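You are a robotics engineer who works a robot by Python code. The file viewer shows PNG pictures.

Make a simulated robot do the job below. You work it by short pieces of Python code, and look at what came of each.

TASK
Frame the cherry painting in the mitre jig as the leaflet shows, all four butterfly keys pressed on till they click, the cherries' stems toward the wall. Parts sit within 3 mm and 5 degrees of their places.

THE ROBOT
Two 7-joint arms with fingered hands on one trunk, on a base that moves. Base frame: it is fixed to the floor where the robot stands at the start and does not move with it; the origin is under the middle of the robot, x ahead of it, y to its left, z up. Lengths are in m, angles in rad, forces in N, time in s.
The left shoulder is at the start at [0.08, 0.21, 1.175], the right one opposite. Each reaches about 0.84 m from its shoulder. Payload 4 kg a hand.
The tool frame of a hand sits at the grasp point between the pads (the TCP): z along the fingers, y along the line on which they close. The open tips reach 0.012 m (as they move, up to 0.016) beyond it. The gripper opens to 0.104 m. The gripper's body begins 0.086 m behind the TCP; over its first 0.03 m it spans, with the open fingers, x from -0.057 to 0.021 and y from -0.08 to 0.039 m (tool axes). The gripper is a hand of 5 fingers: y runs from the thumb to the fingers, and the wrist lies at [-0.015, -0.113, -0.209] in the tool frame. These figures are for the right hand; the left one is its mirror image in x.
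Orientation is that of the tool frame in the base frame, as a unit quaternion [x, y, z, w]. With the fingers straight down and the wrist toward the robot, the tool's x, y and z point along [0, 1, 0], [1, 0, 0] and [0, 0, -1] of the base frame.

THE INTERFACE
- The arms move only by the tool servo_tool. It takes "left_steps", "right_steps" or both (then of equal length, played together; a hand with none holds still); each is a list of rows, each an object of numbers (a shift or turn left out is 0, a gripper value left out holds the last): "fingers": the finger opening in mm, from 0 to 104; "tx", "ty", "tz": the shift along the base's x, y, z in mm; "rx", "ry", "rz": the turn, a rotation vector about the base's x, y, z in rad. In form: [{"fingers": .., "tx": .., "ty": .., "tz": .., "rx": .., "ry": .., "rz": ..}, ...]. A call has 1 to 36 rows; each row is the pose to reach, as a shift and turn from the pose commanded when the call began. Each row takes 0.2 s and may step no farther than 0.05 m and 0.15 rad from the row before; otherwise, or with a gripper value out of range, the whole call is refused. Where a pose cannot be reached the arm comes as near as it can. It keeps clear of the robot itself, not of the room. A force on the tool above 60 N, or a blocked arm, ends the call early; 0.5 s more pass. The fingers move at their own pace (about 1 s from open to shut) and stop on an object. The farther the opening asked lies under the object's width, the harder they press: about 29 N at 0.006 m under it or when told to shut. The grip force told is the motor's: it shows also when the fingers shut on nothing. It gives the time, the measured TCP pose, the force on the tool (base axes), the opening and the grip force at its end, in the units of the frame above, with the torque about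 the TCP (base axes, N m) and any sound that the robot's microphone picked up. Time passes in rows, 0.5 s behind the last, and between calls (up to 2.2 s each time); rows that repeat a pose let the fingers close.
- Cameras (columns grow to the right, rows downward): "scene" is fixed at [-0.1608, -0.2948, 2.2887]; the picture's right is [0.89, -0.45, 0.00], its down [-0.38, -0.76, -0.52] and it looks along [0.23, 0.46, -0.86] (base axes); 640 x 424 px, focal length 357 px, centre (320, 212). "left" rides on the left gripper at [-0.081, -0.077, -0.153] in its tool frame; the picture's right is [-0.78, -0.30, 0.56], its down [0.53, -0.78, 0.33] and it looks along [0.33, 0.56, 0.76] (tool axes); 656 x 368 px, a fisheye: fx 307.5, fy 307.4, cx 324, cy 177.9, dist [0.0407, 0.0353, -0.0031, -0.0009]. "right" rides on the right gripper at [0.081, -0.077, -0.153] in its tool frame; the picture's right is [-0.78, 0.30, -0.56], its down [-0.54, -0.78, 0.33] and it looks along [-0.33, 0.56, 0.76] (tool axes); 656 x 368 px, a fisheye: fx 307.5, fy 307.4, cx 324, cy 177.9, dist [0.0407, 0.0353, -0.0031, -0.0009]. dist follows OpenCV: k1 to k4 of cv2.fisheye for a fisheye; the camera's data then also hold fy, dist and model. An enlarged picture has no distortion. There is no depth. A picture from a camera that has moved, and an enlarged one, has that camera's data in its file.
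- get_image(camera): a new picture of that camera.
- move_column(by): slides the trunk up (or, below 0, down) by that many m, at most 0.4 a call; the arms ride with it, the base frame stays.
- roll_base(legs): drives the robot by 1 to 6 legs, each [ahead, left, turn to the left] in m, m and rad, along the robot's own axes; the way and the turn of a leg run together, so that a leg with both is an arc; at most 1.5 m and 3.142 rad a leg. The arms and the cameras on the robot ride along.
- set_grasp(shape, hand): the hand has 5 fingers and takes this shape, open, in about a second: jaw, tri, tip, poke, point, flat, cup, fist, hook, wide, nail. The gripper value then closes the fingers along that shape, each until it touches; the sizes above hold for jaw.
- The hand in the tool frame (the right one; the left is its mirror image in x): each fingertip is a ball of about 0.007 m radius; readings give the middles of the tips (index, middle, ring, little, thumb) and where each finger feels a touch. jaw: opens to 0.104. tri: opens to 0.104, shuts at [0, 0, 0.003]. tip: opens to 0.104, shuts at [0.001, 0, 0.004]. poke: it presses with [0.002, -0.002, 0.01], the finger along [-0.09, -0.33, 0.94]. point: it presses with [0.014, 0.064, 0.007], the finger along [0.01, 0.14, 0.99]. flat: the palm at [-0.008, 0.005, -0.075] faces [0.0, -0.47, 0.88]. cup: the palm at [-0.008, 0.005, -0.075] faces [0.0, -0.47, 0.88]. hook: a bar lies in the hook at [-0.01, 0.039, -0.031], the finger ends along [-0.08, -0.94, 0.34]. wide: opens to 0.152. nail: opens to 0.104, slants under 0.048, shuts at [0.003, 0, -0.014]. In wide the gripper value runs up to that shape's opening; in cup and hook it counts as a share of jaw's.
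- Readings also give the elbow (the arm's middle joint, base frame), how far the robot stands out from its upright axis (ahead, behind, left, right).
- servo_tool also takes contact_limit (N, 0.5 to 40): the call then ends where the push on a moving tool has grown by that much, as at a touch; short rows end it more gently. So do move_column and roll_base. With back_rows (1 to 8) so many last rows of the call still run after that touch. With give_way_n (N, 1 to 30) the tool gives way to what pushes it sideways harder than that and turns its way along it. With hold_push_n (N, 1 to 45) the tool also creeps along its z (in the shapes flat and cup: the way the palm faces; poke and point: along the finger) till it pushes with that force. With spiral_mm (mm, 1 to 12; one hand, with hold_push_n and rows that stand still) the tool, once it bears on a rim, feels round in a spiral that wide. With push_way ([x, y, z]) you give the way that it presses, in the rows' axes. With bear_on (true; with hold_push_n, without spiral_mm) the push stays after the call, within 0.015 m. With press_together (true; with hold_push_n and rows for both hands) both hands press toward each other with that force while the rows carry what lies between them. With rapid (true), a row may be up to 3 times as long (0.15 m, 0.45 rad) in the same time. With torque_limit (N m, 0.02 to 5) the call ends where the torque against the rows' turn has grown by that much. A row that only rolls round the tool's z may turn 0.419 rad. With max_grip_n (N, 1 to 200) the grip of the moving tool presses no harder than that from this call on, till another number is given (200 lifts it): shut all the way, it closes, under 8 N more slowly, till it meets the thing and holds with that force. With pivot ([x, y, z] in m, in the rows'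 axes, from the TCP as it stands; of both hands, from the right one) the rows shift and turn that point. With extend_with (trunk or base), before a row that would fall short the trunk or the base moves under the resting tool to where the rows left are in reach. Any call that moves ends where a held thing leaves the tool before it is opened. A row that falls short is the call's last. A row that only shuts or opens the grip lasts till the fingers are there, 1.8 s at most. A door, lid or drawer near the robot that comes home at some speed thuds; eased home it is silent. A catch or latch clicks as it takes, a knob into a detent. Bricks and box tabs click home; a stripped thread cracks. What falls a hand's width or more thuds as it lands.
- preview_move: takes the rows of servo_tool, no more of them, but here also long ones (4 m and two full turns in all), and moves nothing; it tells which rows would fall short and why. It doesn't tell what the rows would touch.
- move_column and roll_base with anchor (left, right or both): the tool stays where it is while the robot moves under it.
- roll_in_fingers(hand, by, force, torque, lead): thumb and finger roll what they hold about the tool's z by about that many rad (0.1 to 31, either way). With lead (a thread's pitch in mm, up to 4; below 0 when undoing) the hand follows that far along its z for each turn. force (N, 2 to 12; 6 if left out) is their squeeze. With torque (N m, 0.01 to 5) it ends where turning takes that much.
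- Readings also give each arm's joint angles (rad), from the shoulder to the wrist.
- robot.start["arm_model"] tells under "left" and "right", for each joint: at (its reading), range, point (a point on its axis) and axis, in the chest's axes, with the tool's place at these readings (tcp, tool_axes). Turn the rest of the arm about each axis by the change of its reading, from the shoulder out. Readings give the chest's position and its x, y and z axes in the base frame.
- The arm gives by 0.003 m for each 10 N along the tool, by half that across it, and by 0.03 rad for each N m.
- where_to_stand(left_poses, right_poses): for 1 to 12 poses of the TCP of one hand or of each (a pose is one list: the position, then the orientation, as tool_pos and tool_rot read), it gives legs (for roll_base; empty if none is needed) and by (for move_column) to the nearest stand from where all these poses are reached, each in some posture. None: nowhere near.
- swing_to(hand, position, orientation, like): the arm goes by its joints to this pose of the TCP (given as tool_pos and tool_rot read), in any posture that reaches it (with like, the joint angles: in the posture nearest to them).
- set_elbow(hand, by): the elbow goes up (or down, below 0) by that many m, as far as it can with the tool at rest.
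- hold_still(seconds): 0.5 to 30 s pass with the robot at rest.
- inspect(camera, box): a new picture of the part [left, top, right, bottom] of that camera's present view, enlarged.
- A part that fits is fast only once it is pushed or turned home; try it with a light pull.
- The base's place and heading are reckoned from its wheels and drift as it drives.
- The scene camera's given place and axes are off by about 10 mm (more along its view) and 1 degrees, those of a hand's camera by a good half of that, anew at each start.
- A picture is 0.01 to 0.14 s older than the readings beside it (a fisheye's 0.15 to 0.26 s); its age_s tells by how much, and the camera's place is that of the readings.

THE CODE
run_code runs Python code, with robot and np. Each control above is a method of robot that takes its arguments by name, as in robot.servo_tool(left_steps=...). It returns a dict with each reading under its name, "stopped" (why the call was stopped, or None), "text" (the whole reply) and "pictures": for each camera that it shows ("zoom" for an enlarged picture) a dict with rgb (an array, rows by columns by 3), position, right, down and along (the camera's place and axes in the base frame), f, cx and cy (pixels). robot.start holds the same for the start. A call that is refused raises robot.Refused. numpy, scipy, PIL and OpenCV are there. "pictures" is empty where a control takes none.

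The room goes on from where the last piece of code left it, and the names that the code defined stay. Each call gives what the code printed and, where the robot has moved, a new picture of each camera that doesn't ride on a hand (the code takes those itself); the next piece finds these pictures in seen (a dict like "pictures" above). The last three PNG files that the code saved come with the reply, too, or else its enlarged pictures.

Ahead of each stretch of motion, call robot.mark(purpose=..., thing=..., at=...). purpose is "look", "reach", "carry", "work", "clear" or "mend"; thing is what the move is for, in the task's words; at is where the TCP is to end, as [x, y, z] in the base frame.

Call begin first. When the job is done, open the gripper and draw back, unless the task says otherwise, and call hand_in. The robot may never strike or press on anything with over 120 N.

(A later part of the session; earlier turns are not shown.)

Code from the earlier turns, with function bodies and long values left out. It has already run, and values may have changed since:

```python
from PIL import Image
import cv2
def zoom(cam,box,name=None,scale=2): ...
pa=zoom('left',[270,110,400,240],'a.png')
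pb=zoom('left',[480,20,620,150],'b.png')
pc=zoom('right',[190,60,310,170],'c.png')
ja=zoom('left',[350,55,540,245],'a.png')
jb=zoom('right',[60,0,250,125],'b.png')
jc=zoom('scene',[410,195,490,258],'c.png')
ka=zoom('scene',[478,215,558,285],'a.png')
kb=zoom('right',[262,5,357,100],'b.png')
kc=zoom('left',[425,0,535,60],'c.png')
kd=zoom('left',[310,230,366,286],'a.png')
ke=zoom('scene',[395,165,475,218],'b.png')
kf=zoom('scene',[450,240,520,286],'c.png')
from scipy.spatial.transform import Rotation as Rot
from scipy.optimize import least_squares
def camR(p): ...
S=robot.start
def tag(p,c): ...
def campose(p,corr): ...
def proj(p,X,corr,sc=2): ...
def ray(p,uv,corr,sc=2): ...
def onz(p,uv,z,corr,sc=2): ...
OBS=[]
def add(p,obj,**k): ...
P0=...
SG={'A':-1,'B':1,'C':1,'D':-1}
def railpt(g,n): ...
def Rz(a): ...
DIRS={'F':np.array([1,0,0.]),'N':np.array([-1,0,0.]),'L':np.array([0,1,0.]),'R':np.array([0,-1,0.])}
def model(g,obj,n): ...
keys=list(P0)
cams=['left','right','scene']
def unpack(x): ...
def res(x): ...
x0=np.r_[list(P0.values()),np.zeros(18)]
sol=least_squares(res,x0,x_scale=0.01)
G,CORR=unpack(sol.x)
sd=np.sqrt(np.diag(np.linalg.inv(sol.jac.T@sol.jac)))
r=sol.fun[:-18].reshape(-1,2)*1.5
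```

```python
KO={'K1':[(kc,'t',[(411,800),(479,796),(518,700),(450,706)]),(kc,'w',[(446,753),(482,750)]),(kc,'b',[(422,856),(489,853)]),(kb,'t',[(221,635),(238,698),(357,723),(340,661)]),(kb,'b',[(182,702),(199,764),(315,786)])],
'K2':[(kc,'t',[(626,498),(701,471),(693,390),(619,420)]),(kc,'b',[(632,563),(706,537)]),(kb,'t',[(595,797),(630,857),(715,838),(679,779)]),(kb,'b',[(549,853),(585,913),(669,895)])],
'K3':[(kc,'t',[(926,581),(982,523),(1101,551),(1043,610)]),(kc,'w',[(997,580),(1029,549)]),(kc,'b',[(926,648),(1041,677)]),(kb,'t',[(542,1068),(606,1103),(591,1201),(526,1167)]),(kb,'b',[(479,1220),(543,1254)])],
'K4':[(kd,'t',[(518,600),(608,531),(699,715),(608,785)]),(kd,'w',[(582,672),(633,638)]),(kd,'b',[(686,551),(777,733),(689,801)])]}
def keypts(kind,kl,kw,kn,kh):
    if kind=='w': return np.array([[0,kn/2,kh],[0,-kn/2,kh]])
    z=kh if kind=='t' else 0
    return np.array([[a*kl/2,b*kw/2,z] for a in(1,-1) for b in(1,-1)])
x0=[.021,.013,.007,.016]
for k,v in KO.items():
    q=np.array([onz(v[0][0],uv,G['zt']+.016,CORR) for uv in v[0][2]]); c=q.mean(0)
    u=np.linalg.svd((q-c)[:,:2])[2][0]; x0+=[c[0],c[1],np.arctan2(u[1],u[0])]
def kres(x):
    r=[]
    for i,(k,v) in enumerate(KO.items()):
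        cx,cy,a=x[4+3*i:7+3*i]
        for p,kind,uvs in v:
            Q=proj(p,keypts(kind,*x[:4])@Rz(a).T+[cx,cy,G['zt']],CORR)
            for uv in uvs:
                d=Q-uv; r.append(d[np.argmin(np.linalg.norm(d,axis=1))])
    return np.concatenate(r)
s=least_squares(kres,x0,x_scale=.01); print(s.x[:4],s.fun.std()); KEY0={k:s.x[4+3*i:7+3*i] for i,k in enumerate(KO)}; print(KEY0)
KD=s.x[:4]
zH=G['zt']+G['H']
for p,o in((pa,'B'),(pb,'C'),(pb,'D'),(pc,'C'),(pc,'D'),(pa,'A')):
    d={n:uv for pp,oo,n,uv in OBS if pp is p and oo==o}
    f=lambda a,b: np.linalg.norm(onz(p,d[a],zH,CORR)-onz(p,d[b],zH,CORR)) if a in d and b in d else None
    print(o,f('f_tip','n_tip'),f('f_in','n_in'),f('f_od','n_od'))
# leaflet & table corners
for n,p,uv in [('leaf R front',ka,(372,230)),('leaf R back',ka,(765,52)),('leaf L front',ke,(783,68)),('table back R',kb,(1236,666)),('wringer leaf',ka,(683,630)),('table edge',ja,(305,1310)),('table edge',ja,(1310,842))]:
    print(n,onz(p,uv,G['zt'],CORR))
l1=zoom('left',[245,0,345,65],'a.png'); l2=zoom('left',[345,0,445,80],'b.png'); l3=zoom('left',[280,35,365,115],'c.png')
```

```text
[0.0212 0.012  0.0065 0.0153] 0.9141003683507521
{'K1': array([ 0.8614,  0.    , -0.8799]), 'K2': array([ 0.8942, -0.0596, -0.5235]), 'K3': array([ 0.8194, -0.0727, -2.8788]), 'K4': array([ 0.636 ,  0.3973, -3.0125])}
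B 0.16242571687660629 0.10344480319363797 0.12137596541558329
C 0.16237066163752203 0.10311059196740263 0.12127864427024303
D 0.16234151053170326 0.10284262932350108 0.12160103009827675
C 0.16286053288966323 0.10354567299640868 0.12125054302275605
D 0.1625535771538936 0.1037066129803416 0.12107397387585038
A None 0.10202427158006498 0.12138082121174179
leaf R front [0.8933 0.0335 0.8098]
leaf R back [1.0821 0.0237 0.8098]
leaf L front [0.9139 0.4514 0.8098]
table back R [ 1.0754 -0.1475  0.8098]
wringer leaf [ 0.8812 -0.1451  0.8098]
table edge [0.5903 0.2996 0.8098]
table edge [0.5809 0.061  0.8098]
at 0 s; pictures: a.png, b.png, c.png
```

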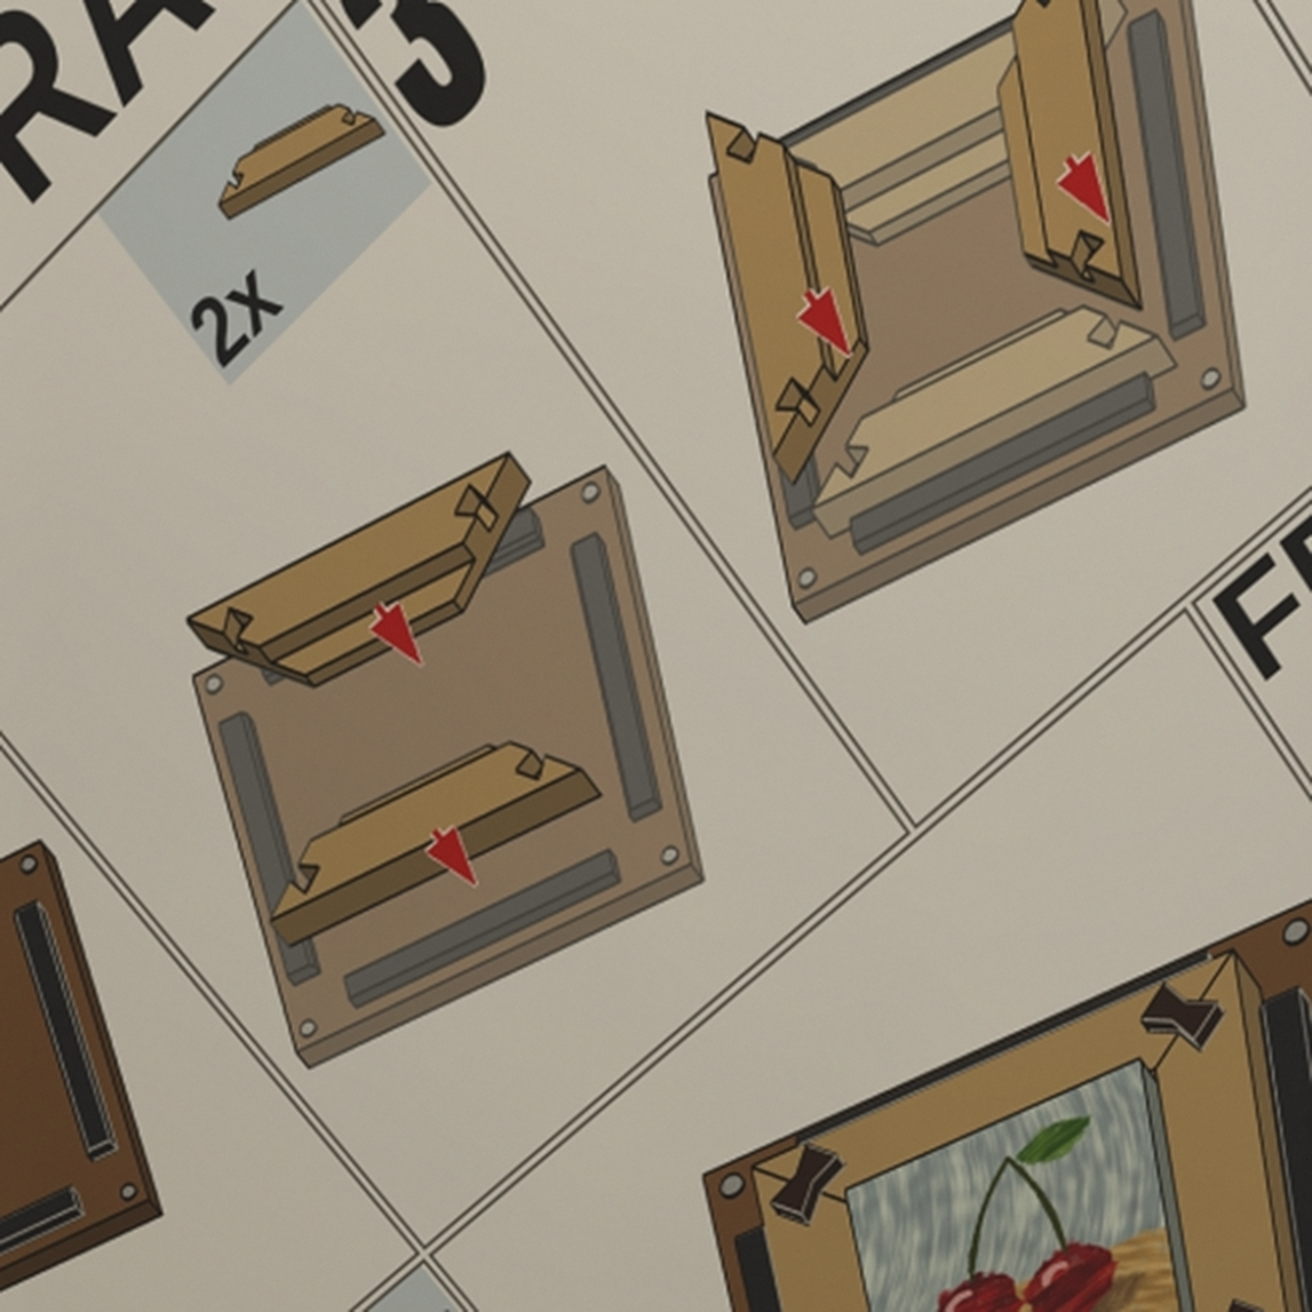

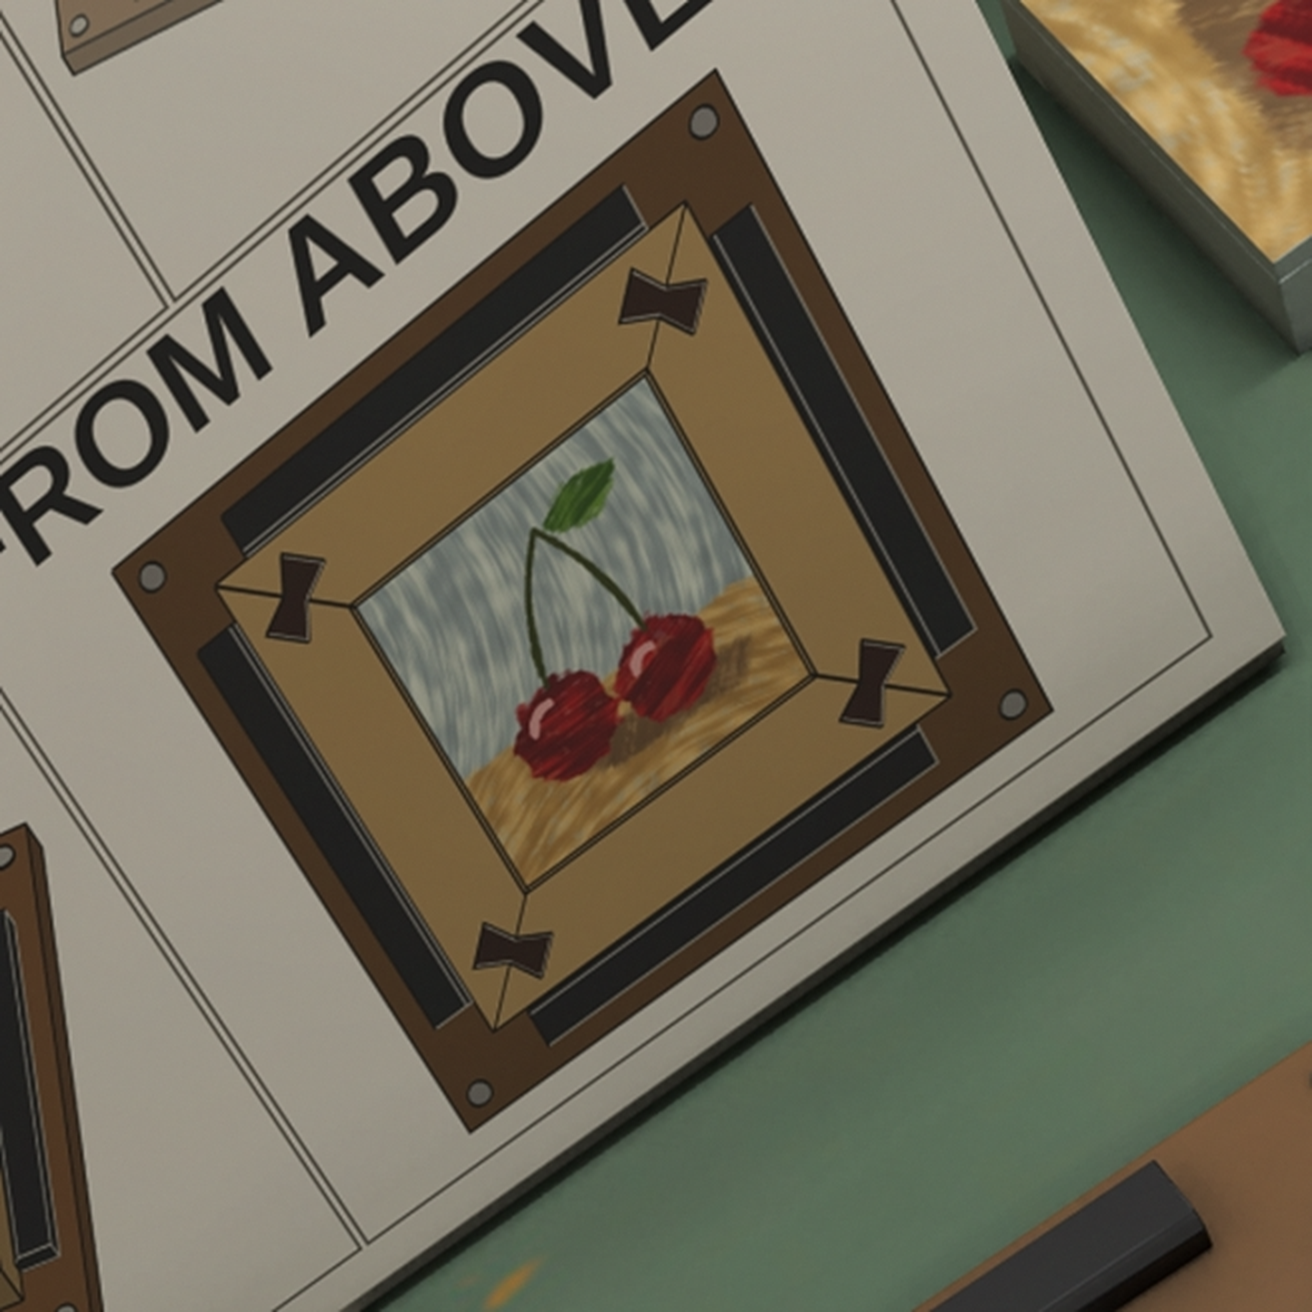

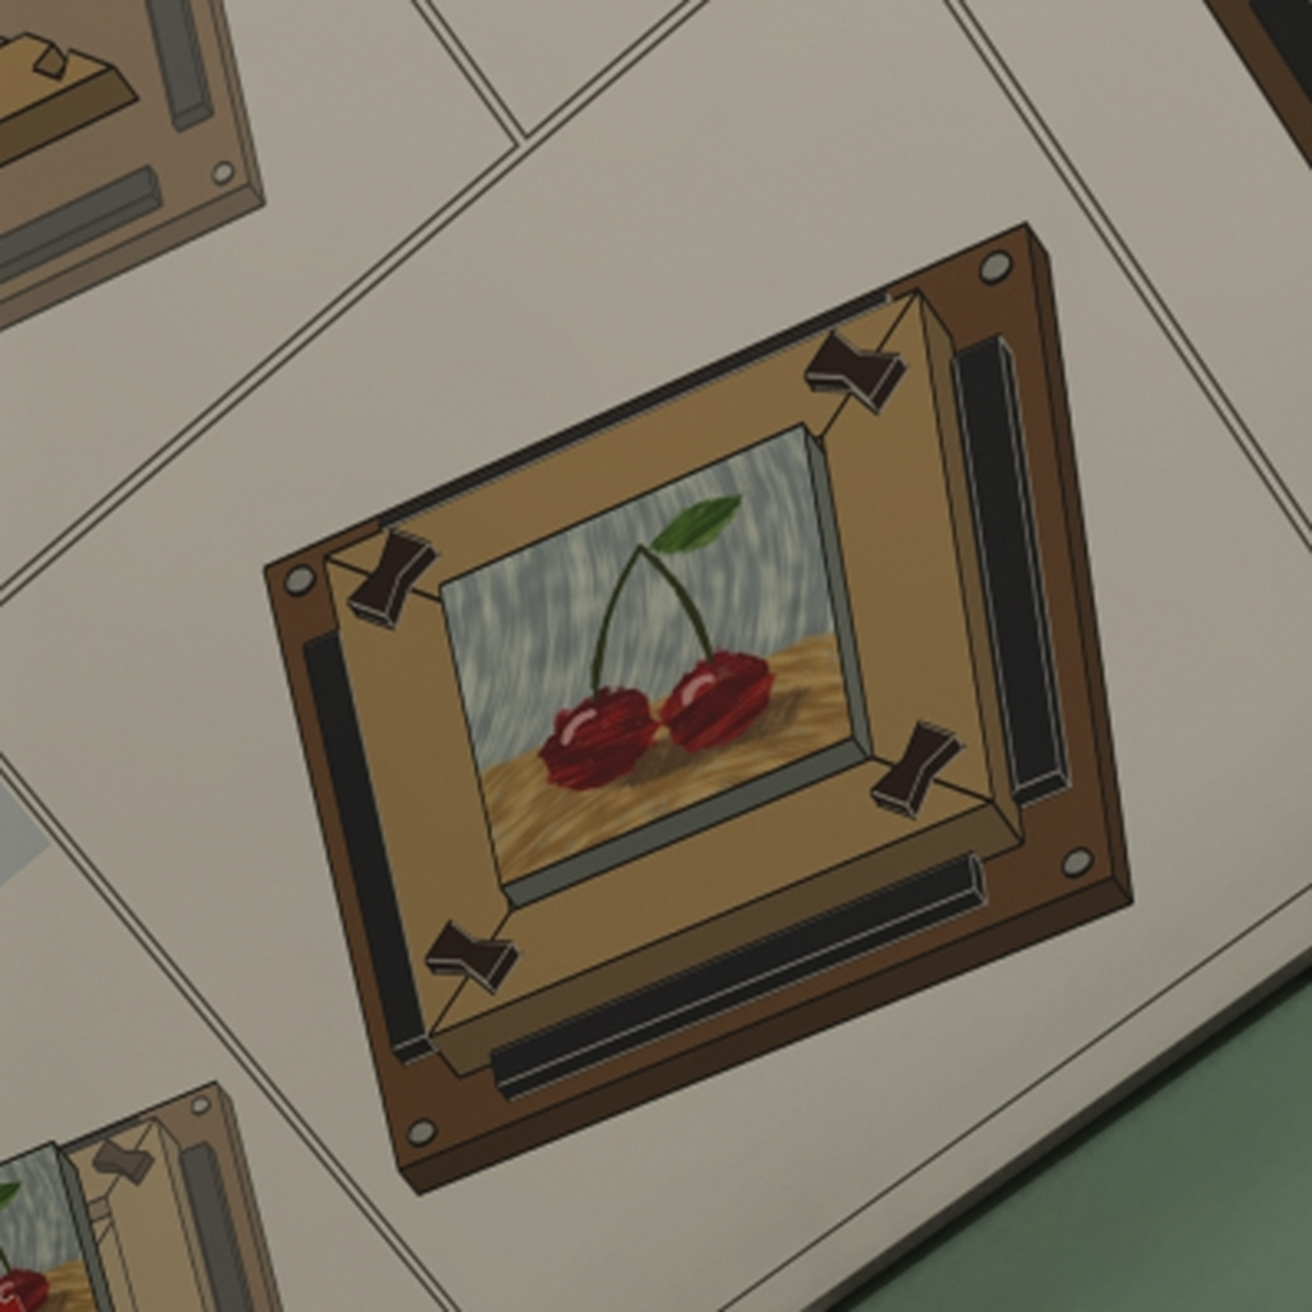

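```python
AM=S['arm_model']
def fk(h,q,full=False):
    m=AM[h]; R=np.eye(3); t=np.zeros(3); pts=[]; axs=[]
    for i in range(7):
        a=np.array(m['axis'][i]); a=a/np.linalg.norm(a); p=np.array(m['point'][i])
        pts.append(R@p+t); axs.append(R@a)
        Ri=Rot.from_rotvec(a*(q[i]-m['at'][i])).as_matrix(); ti=p-Ri@p
        t=R@ti+t; R=R@Ri
    P=R@np.array(m['tcp'])+t; Rt=R@np.array(m['tool_axes']).T
    return (P,Rt,np.array(pts),np.array(axs)) if full else (P,Rt)
RD=np.array([[0,1,0],[1,0,0],[0,0,-1.]]).T
def Rdown(yaw): return Rz(yaw)@RD
def ik(h,P,R,q0,w=0.002):
    lo,hi=np.array(AM[h]['range']).T; mid=(lo+hi)/2
    def f(q):
        p,r=fk(h,q); return np.r_[p-P,0.2*Rot.from_matrix(r@R.T).as_rotvec(),w*((q-mid)/(hi-lo)*2)**3]
    s=least_squares(f,np.clip(q0,lo+1e-3,hi-1e-3),bounds=(lo,hi),max_nfev=60); return s.x,np.linalg.norm(s.fun[:6]),np.min(np.minimum(s.x-lo,hi-s.x))
d=np.pi/180; zt=G['zt']
poses=[('left','B',[.781,.313,.83],-94),('left','far',[.786,.167,.845],-2),('left','A',[.781,.398,.83],-90),('left','near',[.651,.172,.845],-2),('left','leftslot',[.72,.237,.845],-92),('left','D',[.70,-.066,.83],-94),
('right','C',[.697,.009,.83],85),('right','D',[.70,-.066,.83],86),('right','D-',[.70,-.066,.83],-94),('right','near',[.651,.172,.845],-2),('right','rightslot',[.716,.10,.845],88),('right','leftslot',[.72,.237,.845],88),
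('right','P',[.987,-.052,.83],-4),('right','Pput',[.719,.169,.86],88),('right','K1',[.861,0,.825],40),('right','K2',[.894,-.06,.825],60),('right','K3',[.819,-.073,.825],105),('right','K3-',[.819,-.073,.825],-75),('left','K4',[.636,.397,.825],-83),
('right','FR',[.78,.10,.86],-47),('right','FR+',[.78,.10,.86],133),('right','FL',[.785,.23,.86],43),('right','NR',[.652,.108,.86],43),('left','NL',[.657,.235,.86],-47)]
for bx,by,cz in[(.24,.16,1.174),(.28,.16,1.174)]:
    print(bx,by,cz)
    for h,n,p,y in poses:
        q,e,mg=ik(h,np.array(p)-[bx,by,cz],Rdown(y*d),np.array(AM[h]['at']))
        print(h,n,'err %.4f margin %.2f'%(e,mg),q.round(2),'elbow',(fk(h,q,1)[2][3]+[bx,by,cz]).round(2))
```

```text
0.24 0.16 1.174
left B err 0.0000 margin 0.55 [ 0.59  1.06 -1.17  0.99  1.57 -1.45 -1.38] elbow [0.52 0.53 1.02]
left far err 0.0000 margin 0.59 [ 0.23  0.86 -1.17  1.47  0.27 -1.42  0.94] elbow [0.53 0.44 0.97]
left A err 0.0001 margin 0.42 [ 0.69  1.02 -1.    0.93  1.45 -1.59 -1.5 ] elbow [0.5  0.54 1.01]
left near err 0.0000 margin 0.40 [-0.4   0.21 -0.31  1.93 -0.33 -1.61  0.59] elbow [0.36 0.36 0.88]
left leftslot err 0.0001 margin 0.62 [ 0.62  0.95 -1.22  1.37  1.44 -1.39 -1.03] elbow [0.5  0.52 0.99]
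left D err 0.0000 margin 0.77 [-0.39  1.01 -0.77  0.81  1.08 -1.17 -0.8 ] elbow [0.55 0.29 1.  ]
right C err 0.0001 margin 0.44 [ 0.82  0.72 -1.05  1.5   1.22 -1.57 -1.1 ] elbow [ 0.43 -0.2   0.94]
right D err 0.0001 margin 0.43 [ 1.    0.85 -1.17  1.4   1.4  -1.57 -1.26] elbow [ 0.42 -0.25  0.97]
right D- err 0.0001 margin 0.64 [-1.06  1.06  1.53  1.5  -1.68 -1.37  1.28] elbow [0.43 0.19 1.03]
right near err 0.0000 margin 0.40 [-0.99  0.28  0.25  1.85 -0.49 -1.61  0.61] elbow [0.35 0.   0.88]
right rightslot err 0.0002 margin 0.20 [ 0.    0.58 -0.14  1.42  0.74 -1.8  -1.17] elbow [ 0.46 -0.05  0.91]
right leftslot err 0.0000 margin 0.36 [-0.49  0.69  0.15  1.24  0.5  -1.64 -1.07] elbow [0.47 0.03 0.93]
right P err 0.0000 margin 0.46 [-0.14  1.13  0.65  0.49 -0.52 -0.89 -0.11] elbow [ 0.58 -0.    1.03]
right Pput err 0.0001 margin 0.22 [-0.33  0.64  0.12  1.37  0.56 -1.79 -1.12] elbow [0.47 0.   0.92]
right K1 err 0.0000 margin 0.58 [-0.23  0.78  0.56  1.11  0.13 -1.42 -0.96] elbow [0.51 0.   0.95]
right K2 err 0.0000 margin 0.55 [ 0.18  1.03  0.1   0.58  0.54 -1.43 -1.32] elbow [ 0.56 -0.09  1.  ]
right K3 err 0.0001 margin 0.32 [ 0.4   1.18 -0.88  0.43  1.41 -1.69 -1.9 ] elbow [ 0.56 -0.17  1.05]
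right K3- err 0.0000 margin 0.74 [-0.74  1.04  1.26  1.12 -1.53 -1.26  1.1 ] elbow [0.49 0.14 1.02]
left K4 err 0.0001 margin 0.48 [ 1.31  0.81 -1.4   1.65  1.42 -1.53 -1.21] elbow [0.35 0.58 0.97]
right FR err 0.0000 margin 0.63 [-1.13  0.93  1.08  1.32 -1.31 -1.38  0.87] elbow [0.4  0.17 0.99]
right FR+ err 0.0000 margin 0.29 [ 0.12  1.29 -1.27  0.55  1.78 -1.71 -1.91] elbow [ 0.6  -0.11  1.09]
right FL err 0.0000 margin 0.63 [-0.64  0.7   0.3   1.31  0.05 -1.38 -0.4 ] elbow [0.46 0.06 0.93]
right NR err 0.0000 margin 0.40 [-0.21  0.2  -0.06  2.    0.29 -1.61 -0.38] elbow [ 0.36 -0.04  0.88]
left NL err 0.0001 margin 0.59 [ 0.94  0.68 -1.44  1.98  0.76 -1.32 -0.02] elbow [0.41 0.53 0.94]
0.28 0.16 1.174
left B err 0.0000 margin 0.42 [ 0.64  0.87 -0.99  1.21  1.33 -1.59 -1.31] elbow [0.52 0.52 0.97]
left far err 0.0000 margin 0.48 [-0.    0.53 -0.71  1.62 -0.06 -1.52  0.69] elbow [0.5  0.38 0.91]
left A err 0.0001 margin 0.42 [ 0.85  0.95 -1.1   1.15  1.46 -1.59 -1.42] elbow [0.5  0.56 0.99]
left near err 0.0000 margin 0.37 [-0.8   0.11  0.03  2.04 -0.42 -1.63  0.6 ] elbow [0.37 0.36 0.87]
left leftslot err 0.0000 margin 0.54 [ 0.7   0.82 -1.19  1.55  1.32 -1.47 -0.97] elbow [0.51 0.52 0.96]
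left D err 0.0000 margin 0.89 [-0.29  0.98 -0.99  1.01  1.14 -1.12 -0.63] elbow [0.59 0.32 1.  ]
right C err 0.0000 margin 0.37 [ 0.94  0.6  -1.1   1.66  1.16 -1.63 -1.07] elbow [ 0.44 -0.19  0.92]
right D err 0.0001 margin 0.41 [ 1.15  0.79 -1.25  1.57  1.38 -1.6  -1.23] elbow [ 0.43 -0.25  0.96]
right D- err 0.0001 margin 0.63 [-1.2   1.02  1.58  1.66 -1.63 -1.37  1.24] elbow [0.43 0.19 1.02]
right near err 0.0000 margin 0.33 [-0.95  0.19  0.09  1.95 -0.51 -1.68  0.71] elbow [ 0.38 -0.02  0.88]
right rightslot err 0.0002 margin 0.25 [ 0.27  0.5  -0.5   1.59  0.88 -1.75 -1.04] elbow [ 0.48 -0.09  0.9 ]
right leftslot err 0.0000 margin 0.31 [-0.6   0.59  0.24  1.42  0.46 -1.7  -1.03] elbow [0.48 0.04 0.91]
right P err 0.0000 margin 0.79 [-0.32  1.04  0.92  0.83 -0.59 -0.99 -0.28] elbow [0.59 0.04 1.01]
right Pput err 0.0001 margin 0.18 [-0.37  0.53  0.13  1.54  0.57 -1.83 -1.06] elbow [0.48 0.   0.91]
right K1 err 0.0000 margin 0.54 [-0.07  0.6   0.23  1.32  0.34 -1.47 -0.81] elbow [ 0.51 -0.04  0.92]
right K2 err 0.0001 margin 0.46 [ 0.19  0.86  0.08  0.88  0.55 -1.55 -1.26] elbow [ 0.57 -0.09  0.96]
right K3 err 0.0001 margin 0.23 [ 0.52  1.01 -0.76  0.78  1.26 -1.78 -1.76] elbow [ 0.56 -0.19  1.  ]
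right K3- err 0.0000 margin 0.76 [-0.88  1.    1.35  1.32 -1.51 -1.25  1.02] elbow [0.5  0.15 1.01]
left K4 err 0.0001 margin 0.37 [ 1.49  0.8  -1.52  1.79  1.42 -1.54 -1.2 ] elbow [0.35 0.58 0.96]
right FR err 0.0000 margin 0.59 [-1.27  0.88  1.14  1.48 -1.3  -1.41  0.85] elbow [0.41 0.17 0.98]
right FR+ err 0.0000 margin 0.28 [ 0.25  1.17 -1.17  0.86  1.65 -1.72 -1.74] elbow [ 0.62 -0.14  1.05]
right FL err 0.0000 margin 0.57 [-0.79  0.61  0.42  1.47 -0.01 -1.44 -0.39] elbow [0.46 0.07 0.92]
right NR err 0.0000 margin 0.40 [-0.11  0.08 -0.21  2.13  0.27 -1.61 -0.33] elbow [ 0.36 -0.05  0.87]
left NL err 0.0001 margin 0.45 [ 1.06  0.37 -1.41  2.12  0.58 -1.5  -0.2 ] elbow [0.39 0.47 0.89]
at 0 s; pictures: none, as the robot has not moved
```

```python
def fray(p,uv,corr,sc=2):
    K=np.array([[p['f'],0,p['cx']],[0,p['fy'],p['cy']],[0,0,1]])
    n=cv2.fisheye.undistortPoints(np.array([[[uv[0]/sc,uv[1]/sc]]],float),K,np.array(p['dist']))[0,0]
    o,R=campose(p,corr); dd=R@np.r_[n,1]; return o,dd/np.linalg.norm(dd)
FL0=tag(robot.get_image(camera='left')['pictures']['left'],'left'); FR0=tag(robot.get_image(camera='right')['pictures']['right'],'right'); SC0=tag(robot.get_image(camera='scene')['pictures']['scene'],'scene')
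def hit(od,z): o,dd=od; return o+dd*(z-o[2])/dd[2]
def tri(rays):
    A=sum(np.eye(3)-np.outer(dd,dd) for o,dd in rays); b=sum((np.eye(3)-np.outer(dd,dd))@o for o,dd in rays); return np.linalg.solve(A,b)
print('feet',hit(fray(FR0,(145,348),CORR),0),hit(fray(FR0,(352,495),CORR),0),hit(fray(FL0,(1110,447),CORR),0),hit(fray(FL0,(885,565),CORR),0))
print('base corner',tri([fray(FR0,(157,625),CORR),fray(FL0,(1265,617),CORR)]),hit(fray(FR0,(157,625),CORR),0.2))
print('leaflet top L',tri([fray(FL0,(366,97),CORR),ray(SC0,(487.5,124.5),CORR,1)]))
print('wringer leaflet top',tri([fray(FR0,(1078,243),CORR),ray(SC0,(640,270),CORR,1)]))
for bx,by,cz in[(.27,.16,1.174),(.27,.16,1.25),(.29,.16,1.28)]:
    out=[]
    for h,n,p,y in poses:
        m=[]
        for dz in(0,.08):
            q,e,mg=ik(h,np.array(p)-[bx,by,cz-dz],Rdown(y*d),np.array(AM[h]['at'])); m.append(round(mg,2) if e<1e-3 else -1)
        out.append(f'{n}{m[0]}/{m[1]}')
    print(bx,by,cz,' '.join(out))
```

```text
feet [0.6323 0.4086 0.    ] [ 0.6087 -0.0773  0.    ] [ 0.6097 -0.074   0.    ] [0.6309 0.4118 0.    ]
base corner [0.3378 0.038  0.7022] [0.2542 0.0966 0.2   ]
leaflet top L [1.0629 0.4397 1.0716]
wringer leaflet top [ 0.909  -0.4032  1.1448]
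0.27 0.16 1.174 B0.47/0.42 far0.51/0.38 A0.43/0.42 near0.39/0.07 leftslot0.54/0.55 D0.89/0.79 C0.31/0.45 D0.42/0.57 D-0.57/0.62 near0.35/0.21 rightslot0.23/0.37 leftslot0.38/0.23 P0.72/0.82 Pput0.19/0.45 K10.54/0.36 K20.46/0.32 K30.26/0.36 K3-0.74/0.69 K40.41/0.46 FR0.59/0.59 FR+0.26/0.29 FL0.58/0.47 NR0.39/0.22 NL0.48/0.41
0.27 0.16 1.25 B0.64/0.5 far0.74/0.5 A0.6/0.44 near0.65/0.37 leftslot0.67/0.55 D0.75/0.86 C0.21/0.32 D0.13/0.41 D-0.7/0.65 near0.57/0.33 rightslot0.38/0.24 leftslot0.54/0.37 P0.51/0.73 Pput0.43/0.16 K10.75/0.52 K20.58/0.46 K30.38/0.23 K3-0.8/0.73 K40.31/0.42 FR0.64/0.6 FR+0.3/0.27 FL0.81/0.57 NR0.61/0.37 NL0.63/0.48
0.29 0.16 1.28 B0.65/0.51 far0.8/0.55 A0.59/0.49 near0.74/0.45 leftslot0.66/0.58 D0.76/0.91 C0.25/0.19 D0.16/0.34 D-0.55/0.42 near0.65/0.39 rightslot0.35/0.23 leftslot0.6/0.39 P0.57/0.81 Pput0.42/0.24 K10.81/0.59 K20.63/0.46 K30.38/0.26 K3-0.82/0.78 K40.17/0.3 FR0.59/0.57 FR+0.32/0.28 FL0.89/0.63 NR0.63/0.45 NL0.64/0.45
at 0 s; pictures: none, as the robot has not moved
```

```python
robot.mark(purpose='reach',thing='frame rails',at=[0.83,0.42,1.15])
r=robot.roll_base(legs=[[0.265,0.158,0.0]]); print(r['text'])
r=robot.move_column(by=0.06); print(r['text'])
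for c in ['left','right']:
    p=robot.get_image(camera=c)['pictures'][c]; Image.fromarray(p['rgb']).resize((1312,736),Image.LANCZOS).save(c+'.png')
```

```text
time_s: 2.0
left_tool_pos: [0.8286, 0.4153, 1.0915]
left_tool_rot: [0.71, 0.704, -0.002, 0.001]
left_ft_force: [1.2, -0.2, -0.4]
left_moment: [-0.05, 0.0, -0.01]
left_grip_width: 0.1037
left_finger_force: 0.0
left_shape: jaw
left_fingertips: [[-0.0067, 0.0577, 0.0033], [0.0112, 0.0591, 0.0036], [0.0278, 0.06, -0.0006], [0.0432, 0.0564, -0.0187], [-0.0004, -0.0594, 0.002]]
left_joint angles: [0.398, 1.14, -0.286, 1.607, 0.415, -2.023, 0.133]
left_elbow: [0.5929, 0.472, 1.031]
right_tool_pos: [0.7226, 0.0598, 1.0714]
right_tool_rot: [0.71, 0.704, -0.002, -0.001]
right_ft_force: [0.6, -0.2, -0.1]
right_moment: [-0.03, 0.02, 0.04]
right_grip_width: 0.1034
right_finger_force: 0.1
right_shape: jaw
right_fingertips: [[0.0048, 0.0582, 0.0024], [-0.0111, 0.0594, 0.003], [-0.0282, 0.0595, -0.0005], [-0.0431, 0.0575, -0.0183], [0.0001, -0.0596, 0.0024]]
right_joint angles: [-0.916, 1.105, 0.613, 1.988, -0.902, -2.021, -0.389]
right_elbow: [0.4954, 0.1611, 1.0286]
trunk travel left (down, up): [-0.55, 0.29]
robot x, y, heading: [0.2695, 0.1588, -0.011]
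stands out: [0.636, 0.27, 0.381, 0.297]
chest position: [0.2736, 0.1608, 1.1766]
chest axes: [[0.9999, -0.009, -0.0061], [0.009, 1.0, -0.0027], [0.0061, 0.0026, 1.0]]
time_s: 3.3
left_tool_pos: [0.8273, 0.4152, 1.1527]
left_tool_rot: [0.71, 0.704, -0.002, -0.001]
left_ft_force: [0.7, 0.7, 0.2]
left_moment: [0.04, -0.03, -0.06]
left_grip_width: 0.1037
left_finger_force: 0.1
left_shape: jaw
left_fingertips: [[-0.0067, 0.0577, 0.0033], [0.0112, 0.0591, 0.0036], [0.0278, 0.06, -0.0006], [0.0432, 0.0564, -0.0187], [-0.0004, -0.0594, 0.002]]
left_joint angles: [0.396, 1.134, -0.284, 1.6, 0.412, -2.014, 0.126]
left_elbow: [0.5887, 0.4706, 1.0925]
right_tool_pos: [0.7197, 0.0599, 1.1314]
right_tool_rot: [0.709, 0.705, -0.002, 0.0]
right_ft_force: [0.4, 0.7, 0.7]
right_moment: [0.01, 0.0, 0.02]
right_grip_width: 0.1034
right_finger_force: 0.1
right_shape: jaw
right_fingertips: [[0.0048, 0.0582, 0.0024], [-0.0111, 0.0594, 0.003], [-0.0282, 0.0595, -0.0005], [-0.0431, 0.0575, -0.0183], [0.0001, -0.0596, 0.0024]]
right_joint angles: [-0.92, 1.101, 0.62, 1.981, -0.897, -2.012, -0.382]
right_elbow: [0.495, 0.16, 1.0835]
trunk travel left (down, up): [-0.61, 0.23]
robot x, y, heading: [0.2694, 0.1587, -0.011]
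stands out: [0.634, 0.27, 0.379, 0.299]
chest position: [0.2703, 0.1588, 1.2354]
chest axes: [[1.0, -0.009, -0.0027], [0.009, 1.0, -0.0011], [0.0027, 0.001, 1.0]]
at 3 s; pictures: scene, left.png, right.png
```

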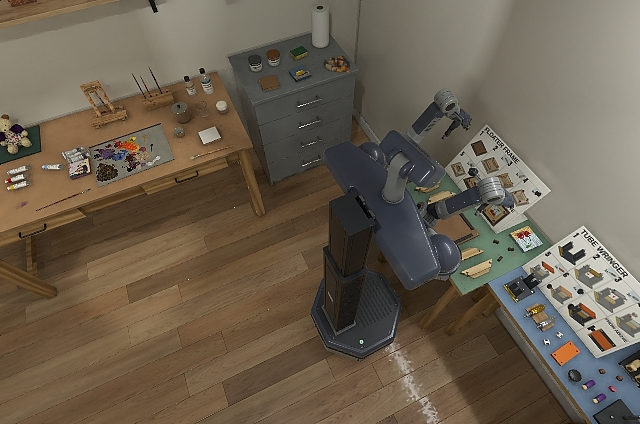

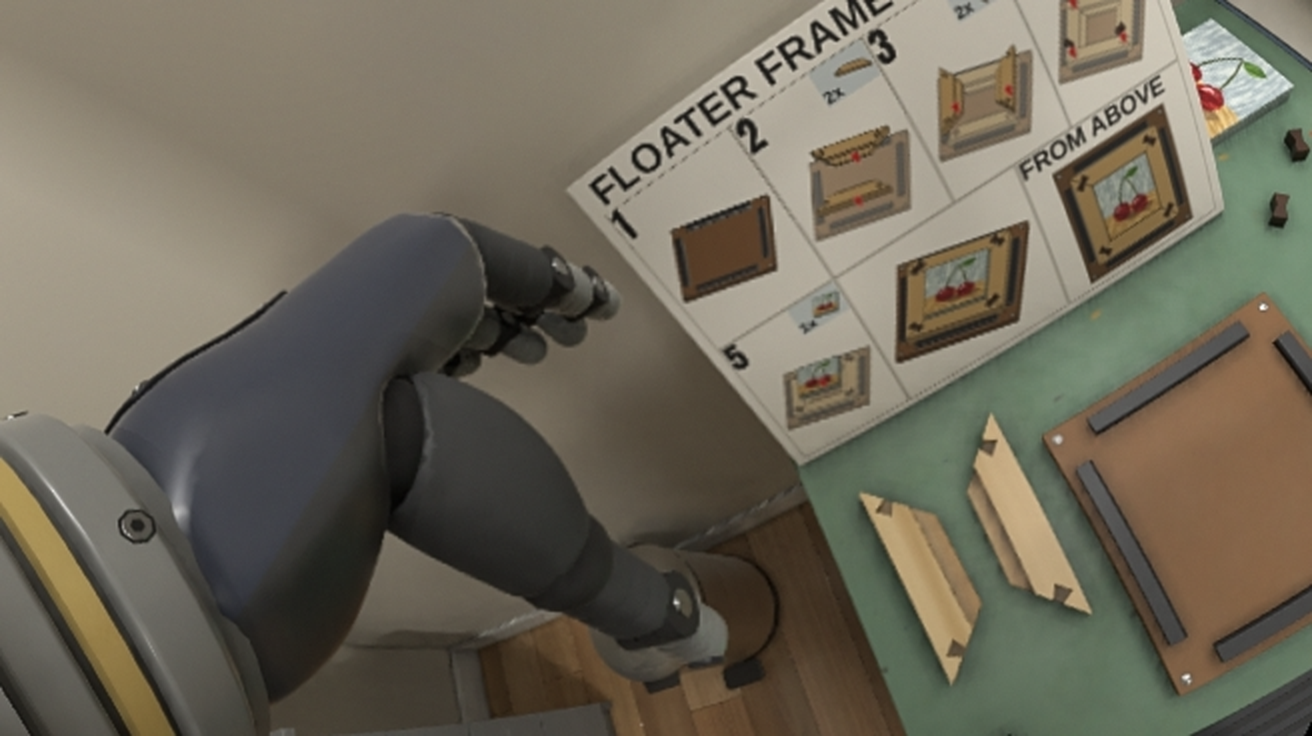

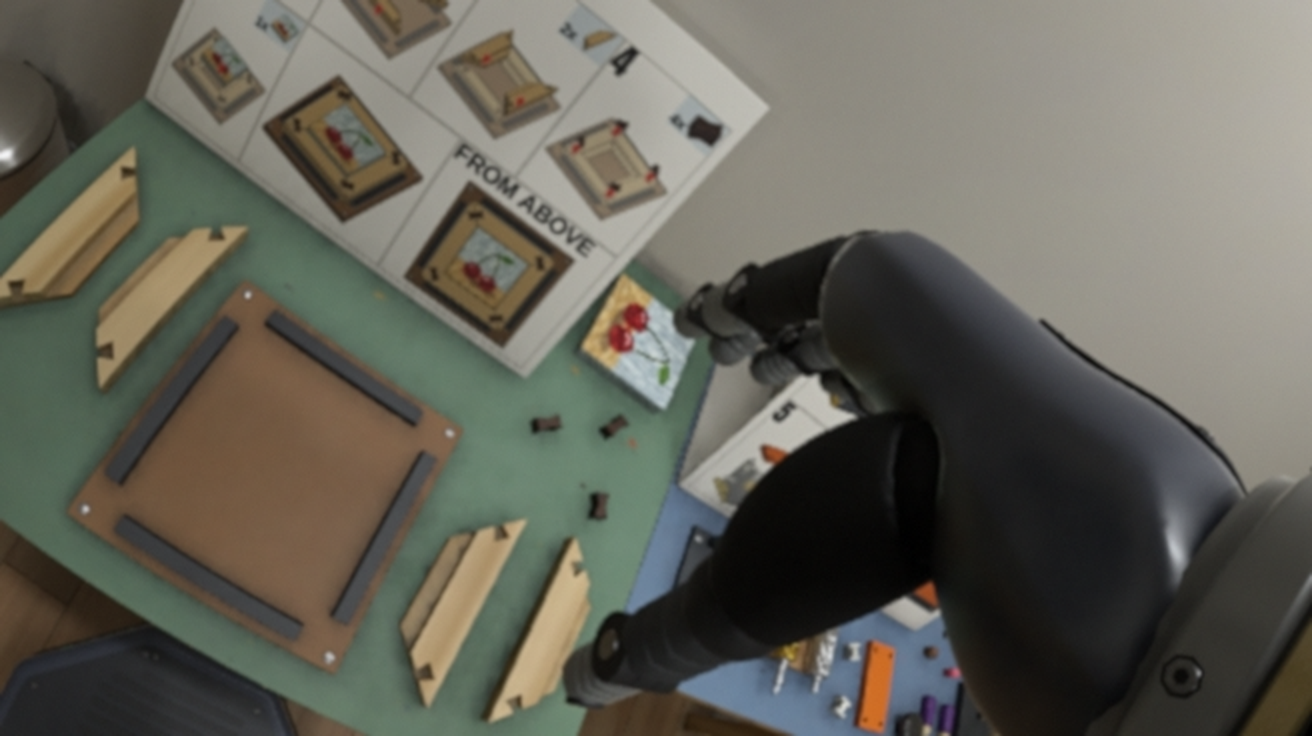

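```python
z1=zoom('left',[570,300,640,355],'a.png'); z2=zoom('left',[515,195,575,255],'b.png'); z3=zoom('right',[135,290,190,345],'c.png')
```

```text
at 3 s; pictures: a.png, b.png, c.png
```

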